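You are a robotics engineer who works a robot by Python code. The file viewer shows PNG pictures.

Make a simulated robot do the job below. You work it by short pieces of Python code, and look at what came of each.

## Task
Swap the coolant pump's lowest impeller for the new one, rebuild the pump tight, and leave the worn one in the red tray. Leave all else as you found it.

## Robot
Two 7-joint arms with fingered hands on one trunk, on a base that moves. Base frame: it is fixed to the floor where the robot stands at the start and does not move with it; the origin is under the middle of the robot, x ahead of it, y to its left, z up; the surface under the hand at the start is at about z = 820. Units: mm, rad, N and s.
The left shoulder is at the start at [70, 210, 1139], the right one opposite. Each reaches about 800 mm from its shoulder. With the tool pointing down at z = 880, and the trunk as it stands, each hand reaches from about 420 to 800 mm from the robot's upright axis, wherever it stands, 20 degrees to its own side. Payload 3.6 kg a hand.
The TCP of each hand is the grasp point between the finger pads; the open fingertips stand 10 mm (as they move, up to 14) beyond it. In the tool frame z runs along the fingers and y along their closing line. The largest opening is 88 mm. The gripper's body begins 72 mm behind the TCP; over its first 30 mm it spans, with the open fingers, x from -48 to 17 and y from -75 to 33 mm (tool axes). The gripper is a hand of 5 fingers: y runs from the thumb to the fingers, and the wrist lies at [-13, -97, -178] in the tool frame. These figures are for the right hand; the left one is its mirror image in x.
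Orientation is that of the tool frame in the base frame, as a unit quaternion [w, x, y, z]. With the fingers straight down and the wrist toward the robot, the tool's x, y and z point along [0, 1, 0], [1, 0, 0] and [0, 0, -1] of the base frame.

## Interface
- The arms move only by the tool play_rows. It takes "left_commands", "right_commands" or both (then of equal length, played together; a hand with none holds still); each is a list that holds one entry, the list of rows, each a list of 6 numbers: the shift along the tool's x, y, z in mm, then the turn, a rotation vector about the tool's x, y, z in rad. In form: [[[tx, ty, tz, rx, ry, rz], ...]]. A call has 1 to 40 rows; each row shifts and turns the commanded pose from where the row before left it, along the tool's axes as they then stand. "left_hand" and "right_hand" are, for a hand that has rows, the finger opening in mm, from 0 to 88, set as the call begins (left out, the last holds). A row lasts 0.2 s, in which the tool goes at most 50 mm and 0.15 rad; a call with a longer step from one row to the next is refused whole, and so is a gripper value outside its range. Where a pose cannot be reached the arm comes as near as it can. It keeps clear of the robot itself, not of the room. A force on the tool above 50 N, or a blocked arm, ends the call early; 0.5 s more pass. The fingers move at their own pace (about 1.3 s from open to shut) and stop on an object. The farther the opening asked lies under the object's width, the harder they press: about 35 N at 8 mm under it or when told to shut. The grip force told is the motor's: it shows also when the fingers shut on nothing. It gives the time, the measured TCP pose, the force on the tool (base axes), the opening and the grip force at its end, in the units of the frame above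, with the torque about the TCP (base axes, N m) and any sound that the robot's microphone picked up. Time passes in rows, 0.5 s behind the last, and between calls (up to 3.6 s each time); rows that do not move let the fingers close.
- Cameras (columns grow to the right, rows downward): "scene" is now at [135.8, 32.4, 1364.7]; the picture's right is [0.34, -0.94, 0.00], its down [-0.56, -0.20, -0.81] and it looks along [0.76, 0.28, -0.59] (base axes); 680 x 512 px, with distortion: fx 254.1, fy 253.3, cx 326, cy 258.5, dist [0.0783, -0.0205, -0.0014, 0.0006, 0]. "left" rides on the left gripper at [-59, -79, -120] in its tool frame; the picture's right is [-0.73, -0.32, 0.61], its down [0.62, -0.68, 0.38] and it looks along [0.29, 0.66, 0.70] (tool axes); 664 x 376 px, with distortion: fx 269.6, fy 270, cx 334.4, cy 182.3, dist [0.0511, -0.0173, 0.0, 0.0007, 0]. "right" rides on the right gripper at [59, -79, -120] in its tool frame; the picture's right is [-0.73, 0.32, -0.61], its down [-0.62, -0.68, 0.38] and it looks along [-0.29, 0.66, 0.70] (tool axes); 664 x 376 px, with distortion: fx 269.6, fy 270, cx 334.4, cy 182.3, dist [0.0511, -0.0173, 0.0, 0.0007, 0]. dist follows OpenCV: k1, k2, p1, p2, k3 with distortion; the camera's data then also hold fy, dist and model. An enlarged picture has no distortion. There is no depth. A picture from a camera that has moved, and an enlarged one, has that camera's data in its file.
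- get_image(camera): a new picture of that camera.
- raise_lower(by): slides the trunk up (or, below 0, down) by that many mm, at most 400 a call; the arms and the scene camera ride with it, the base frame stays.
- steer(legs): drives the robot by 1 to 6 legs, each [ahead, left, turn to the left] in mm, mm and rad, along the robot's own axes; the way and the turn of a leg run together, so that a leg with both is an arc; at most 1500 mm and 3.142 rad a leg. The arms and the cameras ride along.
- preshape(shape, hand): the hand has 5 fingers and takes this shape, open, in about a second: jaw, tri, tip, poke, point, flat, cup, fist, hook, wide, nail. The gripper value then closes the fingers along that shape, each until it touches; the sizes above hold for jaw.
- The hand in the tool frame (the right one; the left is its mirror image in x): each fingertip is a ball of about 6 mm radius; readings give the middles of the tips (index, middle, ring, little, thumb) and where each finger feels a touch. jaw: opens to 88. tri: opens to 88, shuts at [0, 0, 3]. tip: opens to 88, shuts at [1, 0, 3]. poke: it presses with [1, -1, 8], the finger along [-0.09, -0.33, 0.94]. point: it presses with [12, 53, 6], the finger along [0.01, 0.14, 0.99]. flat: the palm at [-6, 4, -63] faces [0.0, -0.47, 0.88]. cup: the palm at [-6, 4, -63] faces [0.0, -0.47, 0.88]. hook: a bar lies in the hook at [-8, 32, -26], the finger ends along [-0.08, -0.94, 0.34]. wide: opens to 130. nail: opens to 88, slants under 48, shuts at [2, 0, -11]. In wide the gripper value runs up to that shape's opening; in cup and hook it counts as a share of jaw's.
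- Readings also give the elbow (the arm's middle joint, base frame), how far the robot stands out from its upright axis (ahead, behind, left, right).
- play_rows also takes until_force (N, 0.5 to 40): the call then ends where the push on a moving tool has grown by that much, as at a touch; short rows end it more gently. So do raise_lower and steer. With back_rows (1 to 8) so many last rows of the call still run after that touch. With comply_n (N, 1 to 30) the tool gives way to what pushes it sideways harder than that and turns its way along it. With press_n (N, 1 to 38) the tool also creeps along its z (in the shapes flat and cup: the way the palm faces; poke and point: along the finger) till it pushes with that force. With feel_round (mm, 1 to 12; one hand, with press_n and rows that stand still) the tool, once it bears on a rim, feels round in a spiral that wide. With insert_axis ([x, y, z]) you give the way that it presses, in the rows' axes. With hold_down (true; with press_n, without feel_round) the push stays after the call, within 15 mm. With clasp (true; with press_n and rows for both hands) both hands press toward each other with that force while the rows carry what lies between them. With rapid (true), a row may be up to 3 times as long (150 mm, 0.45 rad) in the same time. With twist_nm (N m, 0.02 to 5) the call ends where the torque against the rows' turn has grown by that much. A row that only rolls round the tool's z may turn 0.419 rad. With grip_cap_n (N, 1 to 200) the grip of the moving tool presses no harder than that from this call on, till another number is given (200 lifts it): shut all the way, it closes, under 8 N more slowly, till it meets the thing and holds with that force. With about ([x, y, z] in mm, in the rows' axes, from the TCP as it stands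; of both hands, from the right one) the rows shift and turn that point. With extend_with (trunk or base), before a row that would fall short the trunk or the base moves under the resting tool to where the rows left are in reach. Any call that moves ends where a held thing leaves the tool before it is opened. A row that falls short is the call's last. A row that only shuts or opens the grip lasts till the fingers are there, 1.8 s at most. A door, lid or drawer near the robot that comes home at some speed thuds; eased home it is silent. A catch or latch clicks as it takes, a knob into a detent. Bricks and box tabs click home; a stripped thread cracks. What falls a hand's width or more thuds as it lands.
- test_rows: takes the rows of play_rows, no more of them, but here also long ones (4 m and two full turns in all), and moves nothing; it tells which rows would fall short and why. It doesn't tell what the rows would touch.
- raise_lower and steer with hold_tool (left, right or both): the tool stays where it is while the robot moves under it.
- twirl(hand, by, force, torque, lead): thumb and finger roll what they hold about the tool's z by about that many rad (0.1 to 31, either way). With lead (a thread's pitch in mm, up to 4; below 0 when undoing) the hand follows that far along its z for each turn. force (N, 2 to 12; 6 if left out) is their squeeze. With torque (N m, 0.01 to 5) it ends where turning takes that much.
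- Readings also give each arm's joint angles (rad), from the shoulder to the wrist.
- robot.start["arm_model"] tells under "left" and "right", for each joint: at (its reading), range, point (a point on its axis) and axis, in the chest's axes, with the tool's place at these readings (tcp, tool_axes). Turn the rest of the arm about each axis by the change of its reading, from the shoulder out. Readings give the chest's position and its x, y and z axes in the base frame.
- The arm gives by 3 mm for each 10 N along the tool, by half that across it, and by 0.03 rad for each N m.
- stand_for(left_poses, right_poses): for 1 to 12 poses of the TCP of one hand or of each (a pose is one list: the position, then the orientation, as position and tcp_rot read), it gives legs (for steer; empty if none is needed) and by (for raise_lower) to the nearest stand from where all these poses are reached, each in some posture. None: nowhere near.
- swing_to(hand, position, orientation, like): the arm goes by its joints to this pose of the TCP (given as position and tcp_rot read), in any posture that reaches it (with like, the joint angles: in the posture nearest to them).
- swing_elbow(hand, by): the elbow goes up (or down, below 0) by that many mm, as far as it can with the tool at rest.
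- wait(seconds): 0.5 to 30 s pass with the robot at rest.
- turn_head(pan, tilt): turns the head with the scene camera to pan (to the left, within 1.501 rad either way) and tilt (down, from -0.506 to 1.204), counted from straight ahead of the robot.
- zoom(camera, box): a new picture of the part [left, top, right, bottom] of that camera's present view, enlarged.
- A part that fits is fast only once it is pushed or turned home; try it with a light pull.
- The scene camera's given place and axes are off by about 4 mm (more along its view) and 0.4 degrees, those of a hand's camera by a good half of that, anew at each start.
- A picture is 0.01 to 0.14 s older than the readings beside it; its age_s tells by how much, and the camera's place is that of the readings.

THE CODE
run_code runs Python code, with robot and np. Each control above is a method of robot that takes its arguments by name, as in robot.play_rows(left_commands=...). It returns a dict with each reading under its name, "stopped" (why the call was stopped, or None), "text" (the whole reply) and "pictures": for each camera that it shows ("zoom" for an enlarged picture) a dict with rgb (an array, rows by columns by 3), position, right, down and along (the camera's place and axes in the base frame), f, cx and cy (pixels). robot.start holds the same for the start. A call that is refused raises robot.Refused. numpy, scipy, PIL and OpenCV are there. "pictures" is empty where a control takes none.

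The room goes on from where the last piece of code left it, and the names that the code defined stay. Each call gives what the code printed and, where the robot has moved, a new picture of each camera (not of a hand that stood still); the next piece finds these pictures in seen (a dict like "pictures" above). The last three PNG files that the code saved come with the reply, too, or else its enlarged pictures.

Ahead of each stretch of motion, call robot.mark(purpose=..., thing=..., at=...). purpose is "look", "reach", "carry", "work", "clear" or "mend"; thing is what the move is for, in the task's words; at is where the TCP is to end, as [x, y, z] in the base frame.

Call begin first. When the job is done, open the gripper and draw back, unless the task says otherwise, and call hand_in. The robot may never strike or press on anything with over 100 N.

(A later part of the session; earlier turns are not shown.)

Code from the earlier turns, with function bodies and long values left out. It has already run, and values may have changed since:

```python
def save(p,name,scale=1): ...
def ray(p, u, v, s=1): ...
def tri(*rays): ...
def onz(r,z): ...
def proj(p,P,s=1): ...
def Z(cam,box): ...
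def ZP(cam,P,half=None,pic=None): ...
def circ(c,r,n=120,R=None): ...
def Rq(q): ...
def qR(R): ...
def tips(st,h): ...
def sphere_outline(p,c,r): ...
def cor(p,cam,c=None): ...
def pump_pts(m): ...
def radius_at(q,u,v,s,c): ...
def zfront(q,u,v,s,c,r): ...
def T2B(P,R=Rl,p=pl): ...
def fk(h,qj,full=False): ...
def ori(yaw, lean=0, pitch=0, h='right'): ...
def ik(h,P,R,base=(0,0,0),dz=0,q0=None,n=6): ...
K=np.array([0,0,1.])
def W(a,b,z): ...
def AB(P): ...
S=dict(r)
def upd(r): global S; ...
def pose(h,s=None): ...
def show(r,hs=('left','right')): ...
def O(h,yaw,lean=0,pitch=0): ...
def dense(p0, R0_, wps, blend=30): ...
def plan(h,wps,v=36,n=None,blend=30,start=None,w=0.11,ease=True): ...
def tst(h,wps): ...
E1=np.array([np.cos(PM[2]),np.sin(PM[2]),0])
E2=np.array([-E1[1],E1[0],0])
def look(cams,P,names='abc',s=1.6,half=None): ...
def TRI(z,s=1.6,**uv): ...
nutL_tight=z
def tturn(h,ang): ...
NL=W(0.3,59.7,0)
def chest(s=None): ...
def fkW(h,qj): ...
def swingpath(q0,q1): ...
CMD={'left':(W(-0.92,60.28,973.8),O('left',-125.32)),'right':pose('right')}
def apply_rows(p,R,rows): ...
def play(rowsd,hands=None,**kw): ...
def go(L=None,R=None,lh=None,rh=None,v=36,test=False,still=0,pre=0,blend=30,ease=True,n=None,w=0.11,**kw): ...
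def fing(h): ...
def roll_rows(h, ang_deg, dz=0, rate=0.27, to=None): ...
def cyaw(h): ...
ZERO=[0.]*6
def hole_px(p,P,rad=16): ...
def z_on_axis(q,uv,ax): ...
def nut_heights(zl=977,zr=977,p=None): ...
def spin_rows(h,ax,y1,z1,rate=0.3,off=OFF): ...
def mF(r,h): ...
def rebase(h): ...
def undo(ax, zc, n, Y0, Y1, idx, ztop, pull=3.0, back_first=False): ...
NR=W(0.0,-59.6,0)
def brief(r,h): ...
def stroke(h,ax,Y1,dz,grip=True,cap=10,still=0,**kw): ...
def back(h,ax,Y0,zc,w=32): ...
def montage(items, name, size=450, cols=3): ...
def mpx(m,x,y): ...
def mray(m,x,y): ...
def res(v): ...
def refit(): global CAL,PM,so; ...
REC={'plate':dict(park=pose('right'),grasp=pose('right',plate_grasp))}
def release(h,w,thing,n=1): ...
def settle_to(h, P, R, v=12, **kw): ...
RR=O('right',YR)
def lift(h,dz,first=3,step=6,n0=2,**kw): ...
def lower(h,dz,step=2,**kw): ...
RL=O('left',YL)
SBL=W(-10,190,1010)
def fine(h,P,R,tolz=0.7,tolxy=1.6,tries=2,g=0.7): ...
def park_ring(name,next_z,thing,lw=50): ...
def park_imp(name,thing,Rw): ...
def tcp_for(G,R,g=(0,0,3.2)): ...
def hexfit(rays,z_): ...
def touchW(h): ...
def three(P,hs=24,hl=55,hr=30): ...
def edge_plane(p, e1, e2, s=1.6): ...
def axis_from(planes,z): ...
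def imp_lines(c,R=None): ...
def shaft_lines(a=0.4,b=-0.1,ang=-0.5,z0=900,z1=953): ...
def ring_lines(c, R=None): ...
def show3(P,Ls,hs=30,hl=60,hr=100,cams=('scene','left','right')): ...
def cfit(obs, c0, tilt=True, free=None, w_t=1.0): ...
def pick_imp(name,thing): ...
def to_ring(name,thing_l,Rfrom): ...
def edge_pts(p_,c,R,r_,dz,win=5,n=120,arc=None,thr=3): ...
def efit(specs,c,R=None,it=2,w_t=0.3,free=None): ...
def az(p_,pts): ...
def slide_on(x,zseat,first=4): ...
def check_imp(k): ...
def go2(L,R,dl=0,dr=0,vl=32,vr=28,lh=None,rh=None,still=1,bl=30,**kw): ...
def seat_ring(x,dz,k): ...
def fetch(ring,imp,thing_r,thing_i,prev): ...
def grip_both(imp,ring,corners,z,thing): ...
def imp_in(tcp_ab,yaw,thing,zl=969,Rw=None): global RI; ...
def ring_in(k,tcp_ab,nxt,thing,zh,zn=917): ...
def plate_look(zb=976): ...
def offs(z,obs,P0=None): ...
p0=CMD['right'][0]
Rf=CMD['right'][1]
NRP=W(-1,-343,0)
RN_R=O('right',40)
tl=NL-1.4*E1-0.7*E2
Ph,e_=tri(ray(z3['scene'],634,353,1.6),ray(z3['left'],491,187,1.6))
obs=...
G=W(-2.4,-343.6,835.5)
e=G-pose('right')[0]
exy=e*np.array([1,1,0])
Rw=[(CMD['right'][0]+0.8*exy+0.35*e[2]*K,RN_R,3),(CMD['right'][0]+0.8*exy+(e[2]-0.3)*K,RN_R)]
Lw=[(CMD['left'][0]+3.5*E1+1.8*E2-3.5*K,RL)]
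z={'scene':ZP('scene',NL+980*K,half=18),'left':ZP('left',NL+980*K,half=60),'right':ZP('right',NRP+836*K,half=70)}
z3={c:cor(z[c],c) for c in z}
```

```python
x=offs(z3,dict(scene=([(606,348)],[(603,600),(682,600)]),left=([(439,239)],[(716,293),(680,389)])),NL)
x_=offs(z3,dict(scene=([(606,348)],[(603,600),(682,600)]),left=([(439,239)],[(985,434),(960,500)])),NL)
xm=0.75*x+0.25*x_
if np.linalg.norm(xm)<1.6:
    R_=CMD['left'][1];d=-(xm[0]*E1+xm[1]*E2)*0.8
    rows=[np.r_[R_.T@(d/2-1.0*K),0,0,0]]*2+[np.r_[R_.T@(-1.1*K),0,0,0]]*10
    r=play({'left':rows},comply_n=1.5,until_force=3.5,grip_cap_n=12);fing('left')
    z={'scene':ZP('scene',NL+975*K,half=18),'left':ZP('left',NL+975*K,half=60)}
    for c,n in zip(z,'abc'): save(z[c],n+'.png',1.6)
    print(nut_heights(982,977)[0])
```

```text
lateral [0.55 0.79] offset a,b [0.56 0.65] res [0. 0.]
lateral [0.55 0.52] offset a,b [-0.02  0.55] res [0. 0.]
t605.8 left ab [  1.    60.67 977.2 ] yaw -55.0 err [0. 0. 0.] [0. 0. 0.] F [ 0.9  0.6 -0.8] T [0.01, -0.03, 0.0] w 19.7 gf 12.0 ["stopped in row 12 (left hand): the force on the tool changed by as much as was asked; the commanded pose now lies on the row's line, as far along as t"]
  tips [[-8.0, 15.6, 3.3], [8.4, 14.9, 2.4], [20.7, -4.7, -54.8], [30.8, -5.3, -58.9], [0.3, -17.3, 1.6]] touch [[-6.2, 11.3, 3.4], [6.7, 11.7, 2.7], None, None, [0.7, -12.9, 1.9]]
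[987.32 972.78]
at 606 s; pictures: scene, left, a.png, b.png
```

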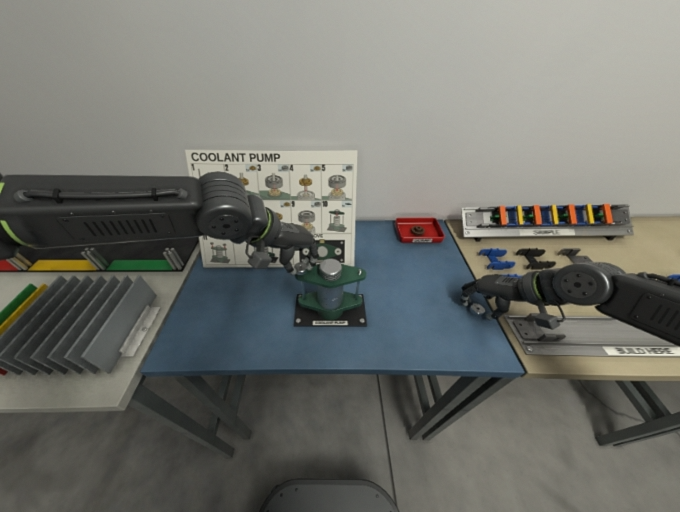

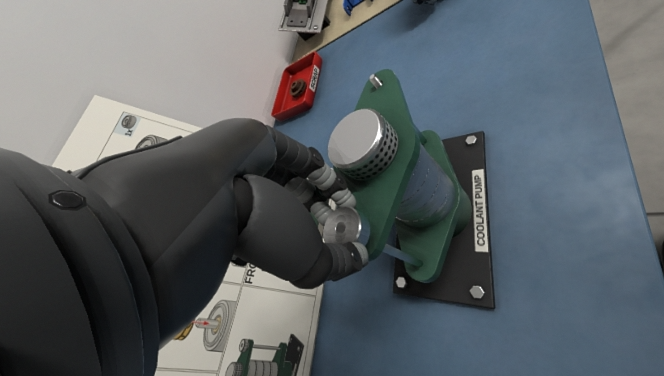

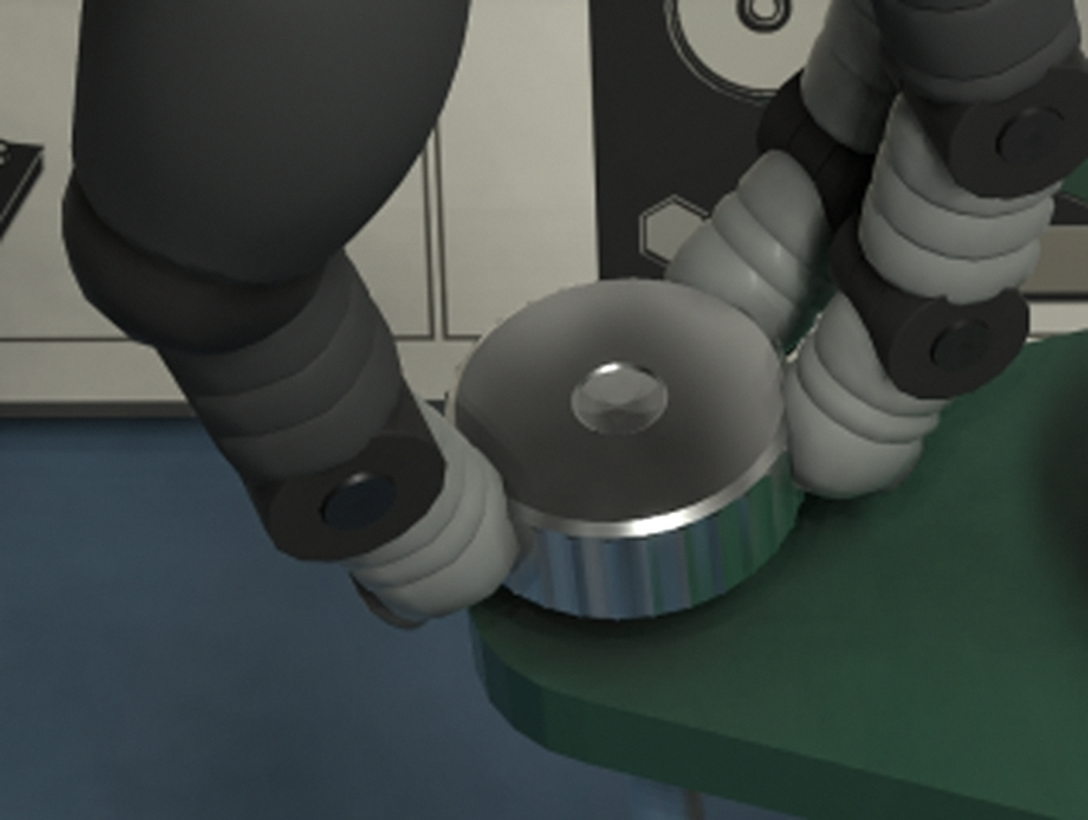

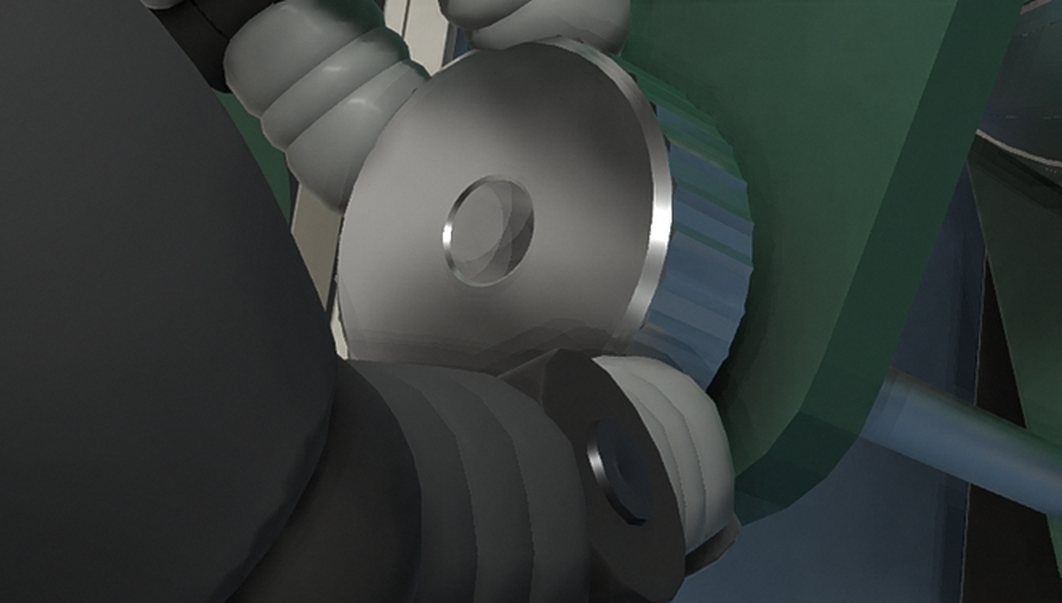

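```python
print('top now',z_on_axis(cor(z['scene'],'scene'),(np.array([619,398])+0.5)/1.6-0.5,NL))
robot.mark(purpose='work',thing='left nut',at=(NL+974*K).tolist())
CMD['left']=(pose('left')[0],RL)
def nutpic(ax,tag):
    p_=cor(ZP('scene',ax+975*K,half=18),'scene');NP.append((p_,ax+975*K,150,[ax+976.6*K,ax+981.6*K]));return p_
NP=[]
r=stroke('left',NL,-125,-1.2,grip=False,cap=12,still=1,twist_nm=0.25);fing('left');nutpic(NL,0)
zc=977.3
for k in range(2):
    if r['stopped']: break
    back('left',NL,55,zc)
    r=stroke('left',NL,-125,-1.3,cap=12,still=1,twist_nm=0.25);fing('left');nutpic(NL,0);zc-=0.5
m=montage(NP,'a.png')
```

```text
top now 980.6973239138988
t607.4 left ab [  1.46  60.3  976.8 ] yaw -125.2 err [0.   0.93 0.8 ] [-0.3 -0.9 -0.2] F [-0.6  3.4  0.8] T [0.02, 0.02, 0.05] w 19.6 gf 11.9 
  tips [[-6.8, 14.0, 2.9], [7.9, 13.7, 3.0], [20.7, -4.7, -54.8], [30.8, -5.3, -58.9], [-1.1, -17.4, 1.5]] touch [[-5.4, 11.2, 2.6], [6.4, 10.9, 2.6], None, None, [-0.2, -14.2, 2.1]]
t612.2 left ab [ -0.49  58.77 977.5 ] yaw 55.0 err [-0.79 -0.93  0.2 ] [-0.2 -1.   0. ] F [ 0.2  0.1 -1.1] T [-0.05, 0.01, -0.01] w 31.9 gf 0.0 
t616.5 left ab [  2.25  60.89 975.9 ] yaw -125.1 err [ 1.16  0.25 -0.3 ] [-0.5 -1.1 -0.1] F [2.  3.8 0.1] T [0.03, 0.01, 0.01] w 21.2 gf 11.8 
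  tips [[-8.2, 16.3, 2.5], [6.8, 16.3, 2.7], [22.1, -2.5, -54.1], [30.6, -5.2, -59.7], [-0.3, -16.1, 1.6]] touch [[-6.8, 11.3, 2.7], [4.8, 12.6, 3.2], None, None, [-0.5, -12.3, 1.6]]
t620.5 left ab [  0.64  58.9  976.6 ] yaw 55.2 err [ 0.34 -0.8  -0.2 ] [-0.2 -0.9  0.2] F [-0.7 -0.2 -0.4] T [0.02, -0.05, 0.06] w 32.2 gf 0.0 
t624.7 left ab [  2.56  60.94 976.2 ] yaw -124.7 err [2.6  0.44 0.9 ] [-0.6 -1.3  0.3] F [1.9 0.  1.1] T [0.03, -0.01, 0.03] w 20.5 gf 11.8 
  tips [[-7.5, 15.2, 3.8], [6.4, 15.9, 3.1], [21.2, -3.9, -54.6], [30.6, -4.3, -59.8], [-0.6, -16.5, 2.9]] touch [[-4.3, 11.6, 3.6], [5.6, 13.3, 3.1], None, None, [1.4, -11.9, 2.1]]
at 625 s; pictures: scene, left, a.png
```

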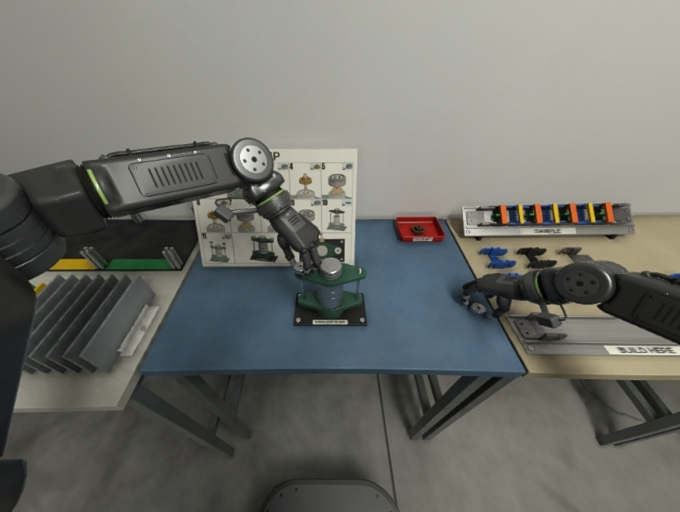

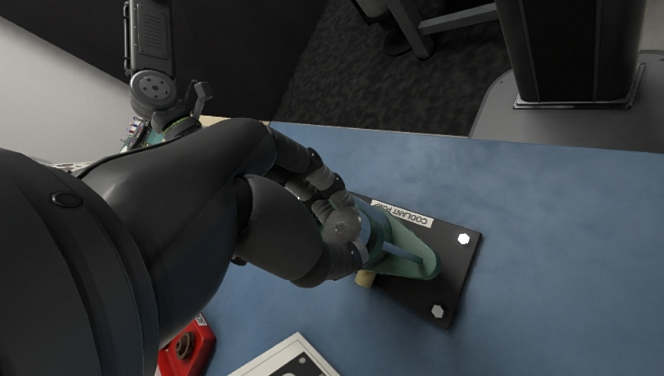

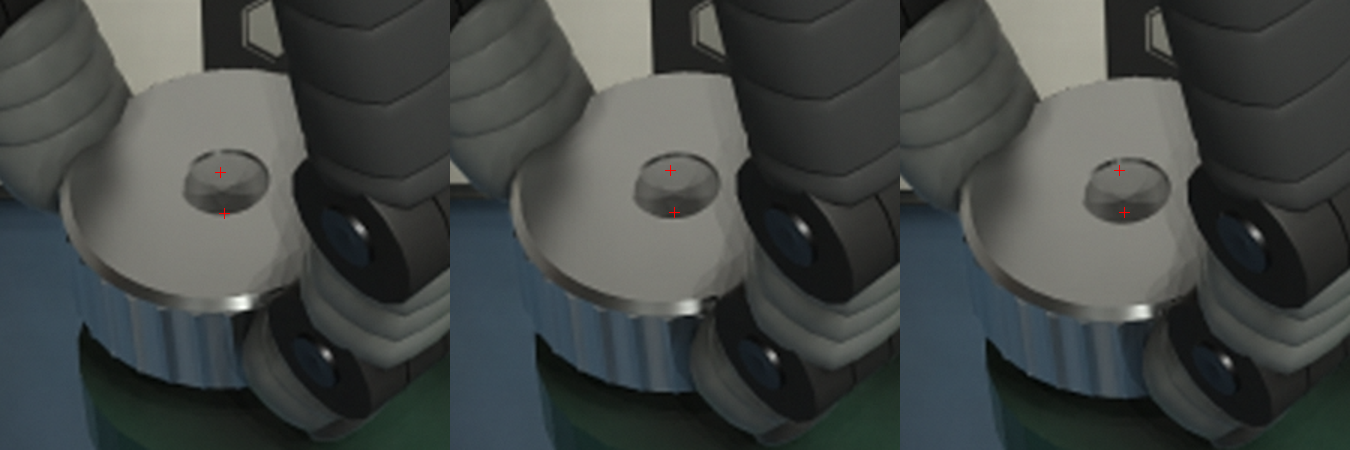

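```python
NP=[]
for k in range(4):
    back('left',NL,55,zc)
    r=stroke('left',NL,-125,-0.9,cap=12,still=1,twist_nm=0.15);nutpic(NL,0);zc-=0.5
    if r['stopped']: break
m=montage(NP,'a.png',cols=4,size=400)
```

```text
t628.6 left ab [  1.69  59.15 976.7 ] yaw 54.9 err [ 1.39 -0.55  0.4 ] [-0.2 -0.9 -0.1] F [-0.1  0.2 -0.2] T [0.05, 0.04, 0.0] w 32.4 gf 0.1 
t632.5 left ab [  0.41  60.05 976.  ] yaw -124.8 err [ 1.5 -0.2  0.2] [-0.5 -1.2  0.2] F [ 6.8 -1.2  1.5] T [0.0, -0.01, 0.01] w 20.0 gf 12.0 
t637.3 left ab [ -1.09  60.17 974.4 ] yaw 55.2 err [-1.39  0.47 -1.4 ] [ 0.  -0.9  0.2] F [-0.6  0.3  0.4] T [0.04, 0.02, 0.02] w 32.4 gf 0.1 
t641.1 left ab [  3.34  59.41 974.5 ] yaw -125.0 err [1.65 0.18 1.  ] [-0.5 -0.8  0. ] F [ 2.7  1.  -0.4] T [-0.03, -0.01, 0.03] w 20.7 gf 11.8 
t645.1 left ab [  2.01  62.64 977.7 ] yaw 55.0 err [1.71 2.94 2.4 ] [-0.  -1.2  0. ] F [0.  0.  0.1] T [-0.01, 0.0, -0.04] w 30.8 gf 0.1 
t649.2 left ab [  1.41  57.98 975.7 ] yaw -124.7 err [ 2.82  1.22 -1.1 ] [ 0.  -1.4  0.3] F [4.8 5.6 0.6] T [0.02, 0.0, 0.07] w 18.4 gf 12.2 
t654.0 left ab [  0.06  56.36 974.6 ] yaw 55.0 err [-0.24 -3.34 -0.2 ] [-0.2 -1.1  0. ] F [-0.1  0.4  0.1] T [-0.01, 0.0, -0.03] w 31.3 gf 0.1 
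t657.9 left ab [  2.72  63.34 973.3 ] yaw -124.8 err [ 2.18  0.31 -0.4 ] [-0.9 -1.3  0.2] F [ 3.6 -1.4  0.3] T [0.05, 0.02, 0.05] w 23.6 gf 11.9
at 658 s; pictures: scene, left, a.png
```

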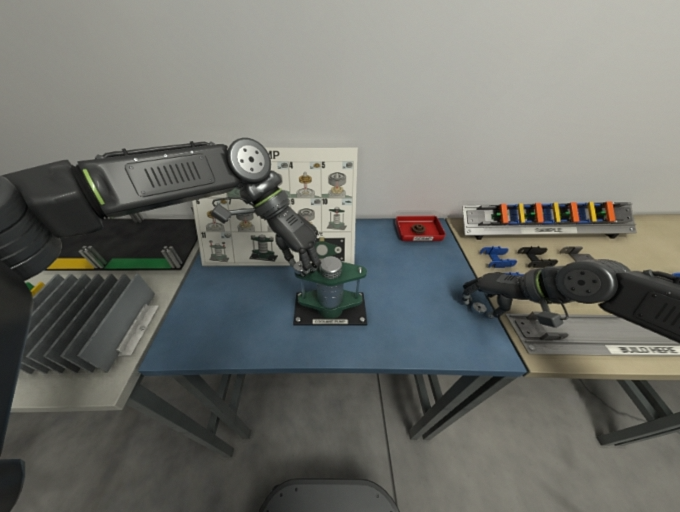

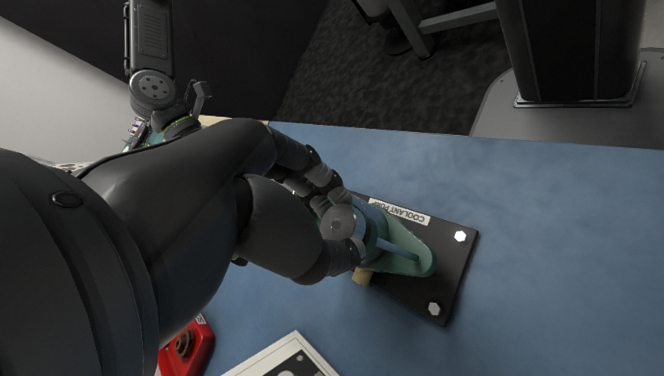

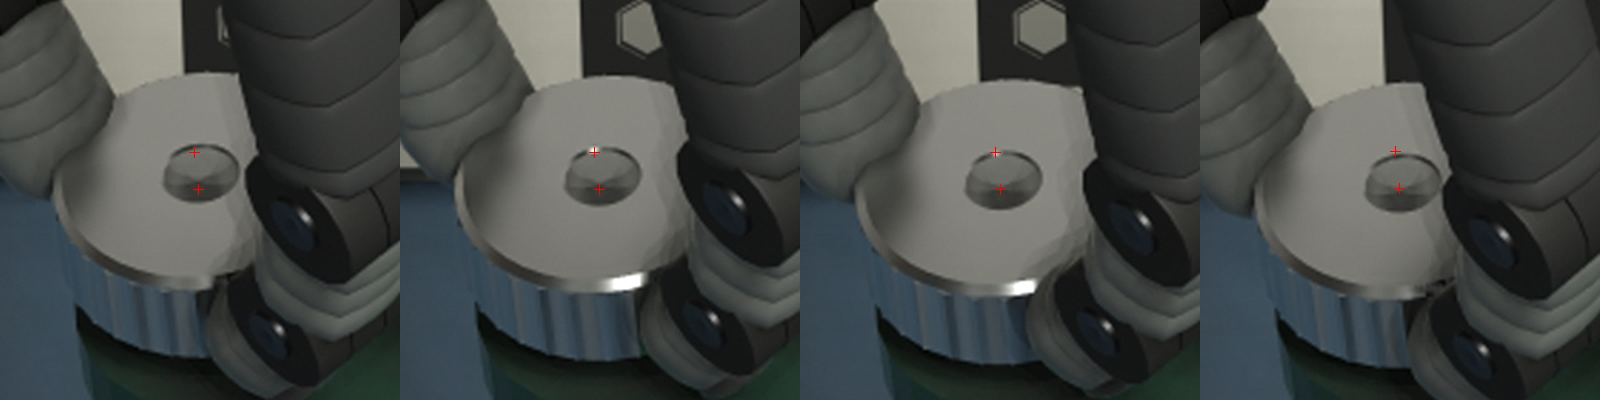

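```python
NP=[]
for k in range(2):
    back('left',NL,55,zc)
    p,R=CMD['left'];off=R.T@(np.array([NL[0],NL[1],p[2]])-p)
    rows=[ZERO]*2+spin_rows('left',NL,-125,p[2]-0.7,rate=0.3 if k==0 else 0.2,off=off)+[ZERO]
    r=play({'left':rows},{'left':0},grip_cap_n=12,twist_nm=0.1);nutpic(NL,0);zc-=0.4
    print(r['stopped'])
    if r['stopped']: break
m=montage(NP,'a.png',cols=4,size=400)
```

```text
t662.7 left ab [ -1.51  60.74 972.6 ] yaw 55.0 err [-1.81  1.04 -1.7 ] [-0.3 -1.   0. ] F [ 0.3  0.5 -0.4] T [0.01, 0.0, 0.03] w 32.7 gf 0.0 
t666.6 left ab [  4.47  58.13 972.5 ] yaw -124.8 err [ 2.36 -0.53  0.6 ] [-0.7 -0.6  0.2] F [ 6.   0.8 -0.3] T [0.04, 0.0, 0.05] w 20.8 gf 12.1 
None
t670.9 left ab [  1.44  59.49 973.7 ] yaw 55.0 err [ 1.14 -0.21 -0.2 ] [-0.2 -1.4  0. ] F [0.4 0.1 0.2] T [0.02, 0.01, 0.02] w 31.8 gf 0.1 
t676.0 left ab [  1.76  59.65 973.7 ] yaw -125.1 err [ 2.6  -0.26  0.7 ] [-0.2 -1.  -0.1] F [ 4.2 -0.1  0.2] T [0.03, -0.01, 0.03] w 20.3 gf 12.0 
None
at 676 s; pictures: scene, left, a.png
```

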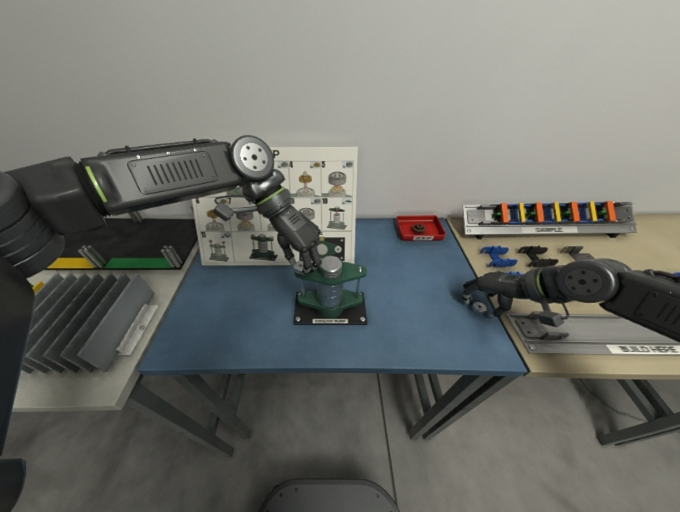

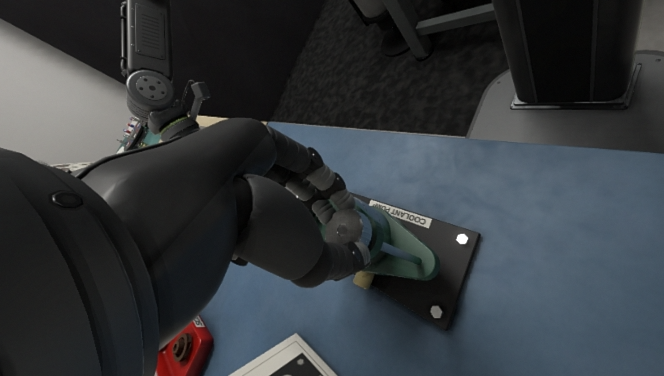

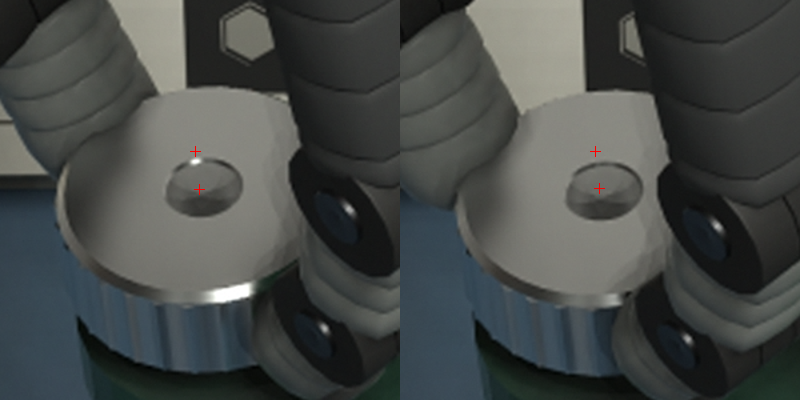

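```python
print(nutL_tight.keys())
it=[]
for k_,v_ in nutL_tight.items():
    if isinstance(v_,dict) and 'rgb' in v_:
        q_=cor(v_,k_);print(k_,v_['f'],proj(q_,NL+975*K),v_['rgb'].shape)
q0=cor(nutL_tight['scene'],'scene');q1=NP[-1][0]
sc_=q0['f']/q1['f']
m=montage([(q0,NL+970*K,190*sc_,[NL+976.6*K,NL+981.6*K]),(q1,NL+970*K,190,[NL+976.6*K,NL+981.6*K])],'a.png',size=700)
```

```text
dict_keys(['left', 'scene', 'right'])
left 1622.2 [[320.24 159.02]] (377, 664, 3)
scene 1527.0 [[355.38 258.33]] (513, 680, 3)
right 1645.1 [[339.05 152.84]] (377, 664, 3)
at 676 s; pictures: a.png
```

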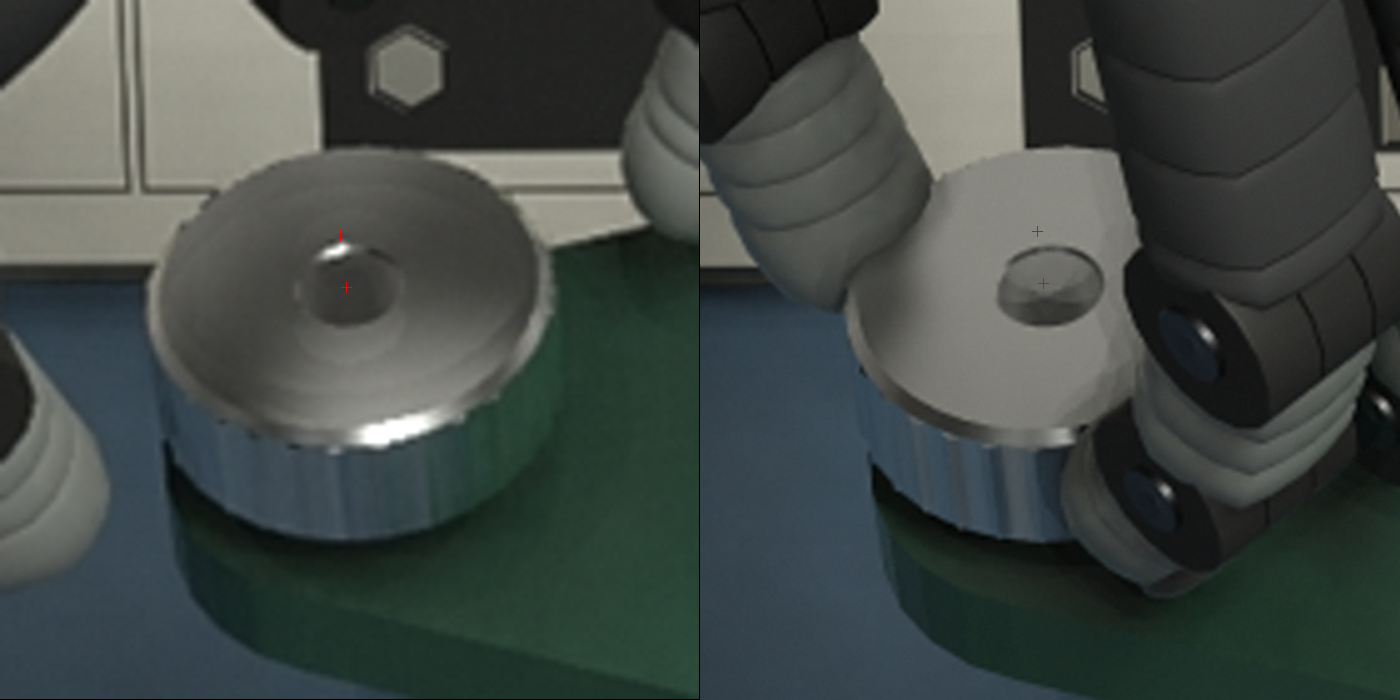

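```python
robot.mark(purpose='reach',thing='right nut',at=pose('right')[0].tolist())
rebase('right')
play({'left':[ZERO]*2,'right':[ZERO]*2},{'left':34,'right':0},grip_cap_n=14);fing('right');rebase('left');rebase('right')
REC['nutR']={'pick':pose('right')}
robot.mark(purpose='carry',thing='right nut',at=(NR+979*K).tolist())
pl0=CMD['left'][0];p0=CMD['right'][0]
tr=NR+0.6*E1+1.6*E2
Lw=[(pl0+36*K,O('left',-120),18),(SBL,RL)]
Rw=[(p0+50*K,RN_R,30),(W(-5,-220,1005),RR,60),(tr+1011*K,RR,14),(tr+990.5*K,RR)]
if S['right_grip_width']>14:
    go2(Lw,Rw,vl=30,vr=28)
    fing('right')
    z={'scene':ZP('scene',NR+980*K,half=18),'right':ZP('right',NR+980*K,half=60),'left':ZP('left',W(0,0,970),half=80)}
    for c,n in zip(z,'abc'): save(z[c],n+'.png',1.6)
    z3={c:cor(z[c],c) for c in z}
```

```text
t678.8 left ab [  1.68  60.47 975.4 ] yaw -125.2 err [2.52 0.56 2.4 ] [-0.3 -1.2 -0.2] F [ 0.1  0.  -0.1] T [-0.05, 0.02, 0.01] w 35.6 gf 0.1 
t678.8 right ab [  -1.75 -343.34  835.5 ] yaw 39.9 err [-0.49  0.07  0.3 ] [ 0.3  0.  -0.1] F [0.  0.1 0.2] T [0.03, 0.02, -0.01] w 17.9 gf 11.8 
  tips [[8.3, 13.3, 3.8], [-7.4, 14.6, 3.5], [-20.1, -6.1, -52.3], [-30.8, -6.5, -56.8], [-0.2, -19.2, 2.1]] touch [[6.6, 10.2, 3.5], [-5.8, 11.0, 3.5], None, None, [-0.4, -15.1, 2.1]]
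17 rows; least gap 248 every row is in reach left 
t683.4 left ab [ -13.16  188.85 1008.  ] yaw -55.0 err [-3.16 -1.15 -2.  ] [-0.2 -1.2 -0. ] F [-0.2  0.1  0.2] T [0.01, -0.01, 0.03] w 35.6 gf 0.0 
t683.4 right ab [  1.91 -59.48 990.9 ] yaw 54.9 err [ 1.31 -1.48  0.4 ] [ 0.4  0.  -0.1] F [-0.6 -0.3 -1.3] T [-0.01, 0.0, -0.01] w 17.0 gf 14.0 
  tips [[6.7, 11.2, 4.2], [-8.2, 13.5, 3.9], [-20.9, -3.3, -55.4], [-31.2, -4.5, -58.3], [-0.6, -18.1, 1.1]] touch [[4.7, 9.7, 4.2], [-6.0, 11.0, 3.3], None, None, [0.2, -13.4, 3.2]]
at 683 s; pictures: scene, right, left, a.png, b.png, c.png
```

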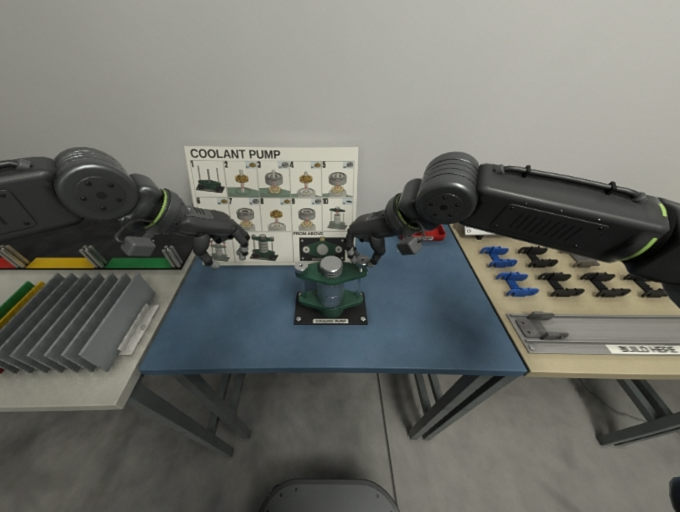

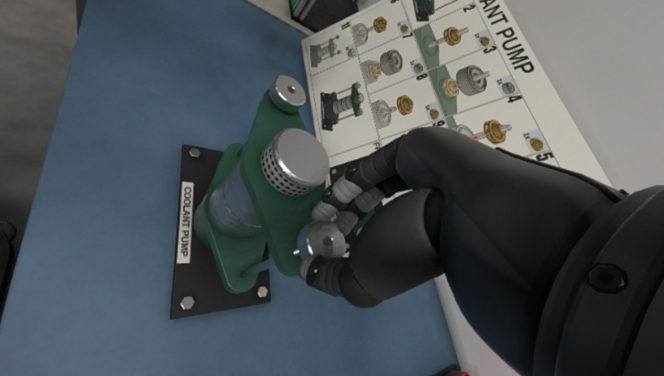

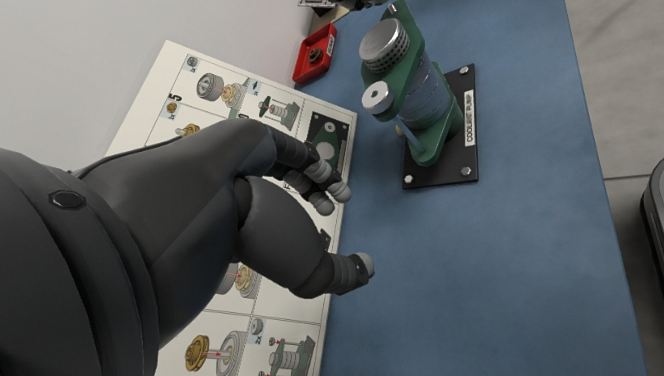

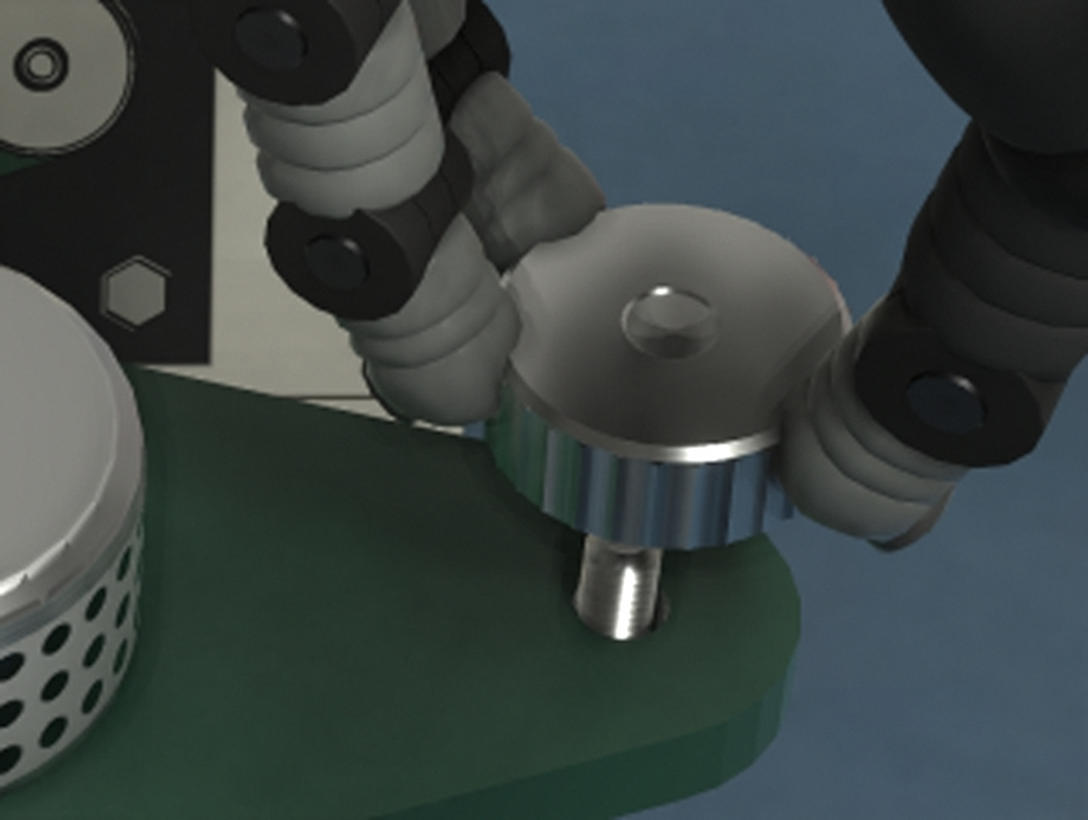

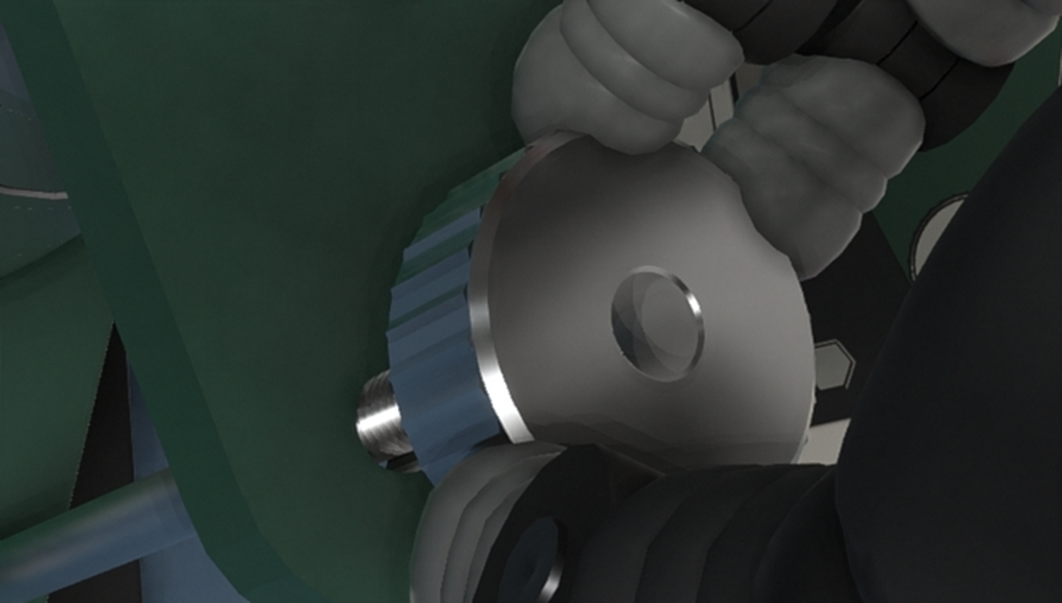

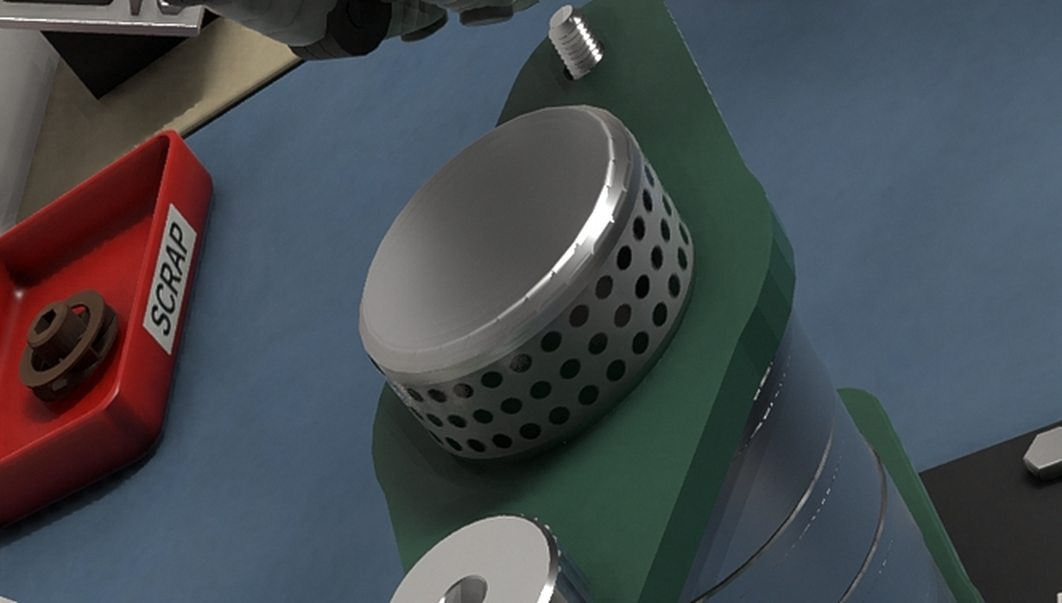

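```python
x=offs(z3,dict(scene=([(670,322)],[(580,580),(659,580)]),right=([(658,323)],[(378,374),(400,459)])),NR)
x_=offs(z3,dict(scene=([(670,322)],[(580,580),(659,580)]),right=([(658,323)],[(100,498),(125,566)])),NR)
Ph,e_=tri(ray(z3['scene'],670,322,1.6),ray(z3['right'],658,323,1.6));print(AB(Ph),e_)
obs=[(z3['scene'],[(512,350),(560,405),(620,436),(690,447),(770,430),(838,320),(800,250),(730,214),(650,205)],12.6,0),
     (z3['right'],[(488,290),(500,215),(540,160),(500,370),(530,430),(812,350),(808,430),(803,290),(690,152)],12.6,0)]
c_,R_=cfit(obs,Ph,w_t=0.2)
```

```text
lateral [-1.13 -1.01] offset a,b [-0.19 -1.11] res [0. 0.]
lateral [-1.13 -0.93] offset a,b [-0.36 -1.08] res [0. 0.]
[  0.16 -61.23 993.77] [0. 0.]
centre [  0.2  -61.43 993.72] tilt about a,b [-1.3  0.9] dz 0.0 rms 0.1 bottom [ -0.1  -61.88 973.73]
at 683 s; pictures: none, as the robot has not moved
```

```python
R_=CMD['right'][1];d=0.3*E1+1.3*E2
rows=[np.r_[R_.T@(d/2-2.0*K),0,0,0]]*2+[np.r_[R_.T@(-1.1*K),0,0,0]]*12
r=play({'right':rows},comply_n=1.5,until_force=3.5,grip_cap_n=12);fing('right')
NP=[];nutpic(NR,0);m=montage(NP,'a.png')
zr=ZP('right',NR+975*K,half=60);save(zr,'b.png',1.6)
```

```text
t686.6 right ab [  0.47 -56.94 978.1 ] yaw 54.9 err [0. 0. 0.] [0. 0. 0.] F [0.5 1.4 0. ] T [0.06, 0.01, -0.03] w 17.8 gf 11.8 ["stopped in row 14 (right hand): the force on the tool changed by as much as was asked; the commanded pose now lies on the row's line, as far along as "]
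  tips [[7.2, 12.0, 3.5], [-7.5, 13.5, 2.1], [-20.9, -3.3, -55.4], [-31.2, -4.5, -58.3], [-1.1, -19.4, 2.0]] touch [[5.2, 9.7, 3.3], [-6.0, 11.1, 3.4], None, None, [0.4, -15.3, 1.5]]
at 687 s; pictures: scene, right, a.png, b.png
```

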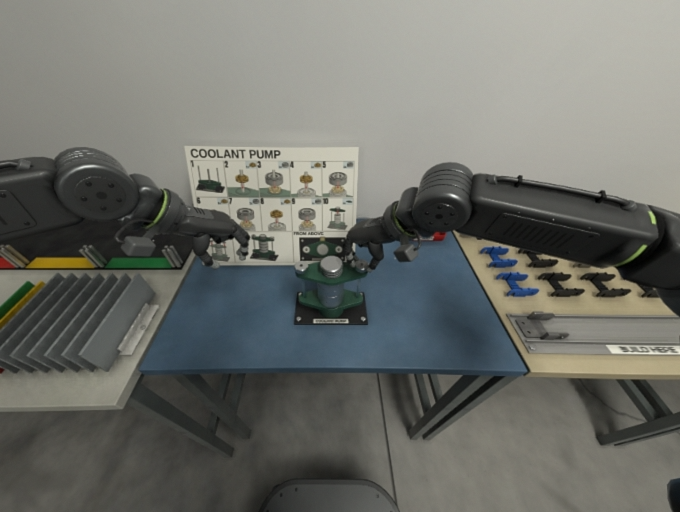

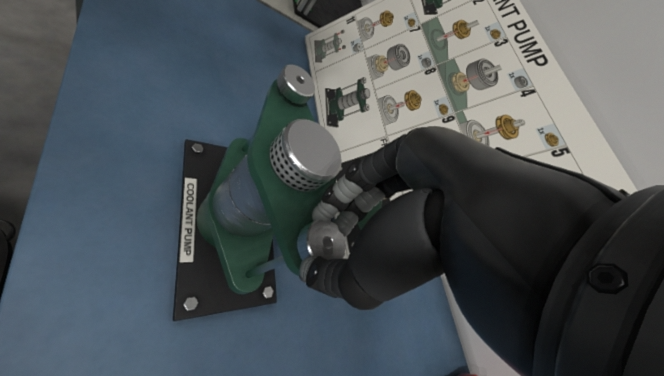

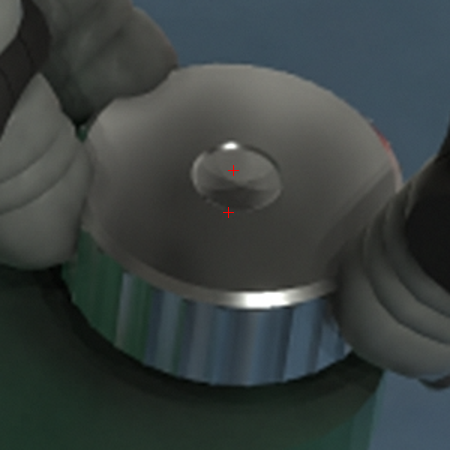

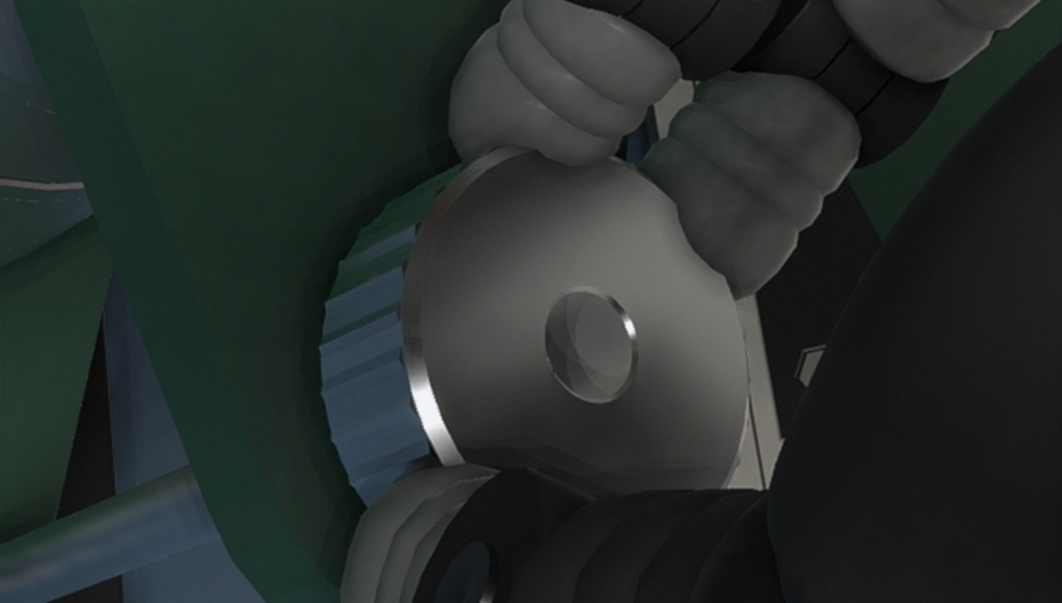

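```python
robot.mark(purpose='work',thing='right nut',at=(NR+974*K).tolist())
CMD['right']=(pose('right')[0],RR)
NP=[]
r=stroke('right',NR,-55,-1.3,grip=False,cap=12,still=1,twist_nm=0.2);nutpic(NR,0)
zc=977.5
for k in range(3):
    if r['stopped']: break
    back('right',NR,125,zc)
    r=stroke('right',NR,-55,-1.2,cap=12,still=1,twist_nm=0.2);nutpic(NR,0);zc-=0.5
m=montage(NP,'a.png',cols=4,size=400)
```

```text
t688.6 right ab [  2.9  -60.33 977.6 ] yaw -55.1 err [0.56 0.62 0.8 ] [ 0.6 -0.4 -0.1] F [2.5 2.6 1.5] T [0.0, -0.03, 0.05] w 17.9 gf 11.7 
t692.6 right ab [  0.59 -60.19 977.4 ] yaw 125.0 err [ 0.59 -0.59 -0.1 ] [ 0.7  0.3 -0. ] F [ 0.2 -0.6  0.6] T [0.02, 0.02, 0.02] w 32.9 gf 0.0 
t696.3 right ab [  1.28 -58.98 976.9 ] yaw -55.0 err [1.87 0.03 0.7 ] [ 0.6 -0.3 -0. ] F [5.3 0.  0.2] T [-0.03, -0.03, 0.03] w 19.1 gf 12.1 
t700.6 right ab [  0.81 -60.12 977.9 ] yaw 124.9 err [ 0.81 -0.52  0.9 ] [ 0.8  0.2 -0.1] F [-0.6  0.5  0.4] T [-0.01, 0.01, 0.01] w 31.9 gf 0.0 
t704.5 right ab [  0.5  -59.47 977.  ] yaw -55.1 err [ 1.3  -0.39  0.3 ] [ 0.4 -0.1 -0.1] F [ 6.9 -2.2  0.5] T [-0.03, -0.04, -0.01] w 19.8 gf 12.4 
t709.3 right ab [ -0.47 -59.83 974.6 ] yaw 125.1 err [-0.47 -0.23 -1.9 ] [0.9 0.2 0.1] F [ 0.  -0.4  0.1] T [-0.01, 0.02, -0.03] w 32.0 gf 0.1 
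t713.1 right ab [  1.38 -60.31 975.1 ] yaw -55.1 err [ 0.92 -0.94  1.7 ] [ 0.6 -0.1 -0.1] F [ 6.1 -3.3  1.8] T [-0.03, -0.05, 0.02] w 17.7 gf 12.3
at 713 s; pictures: scene, right, a.png
```

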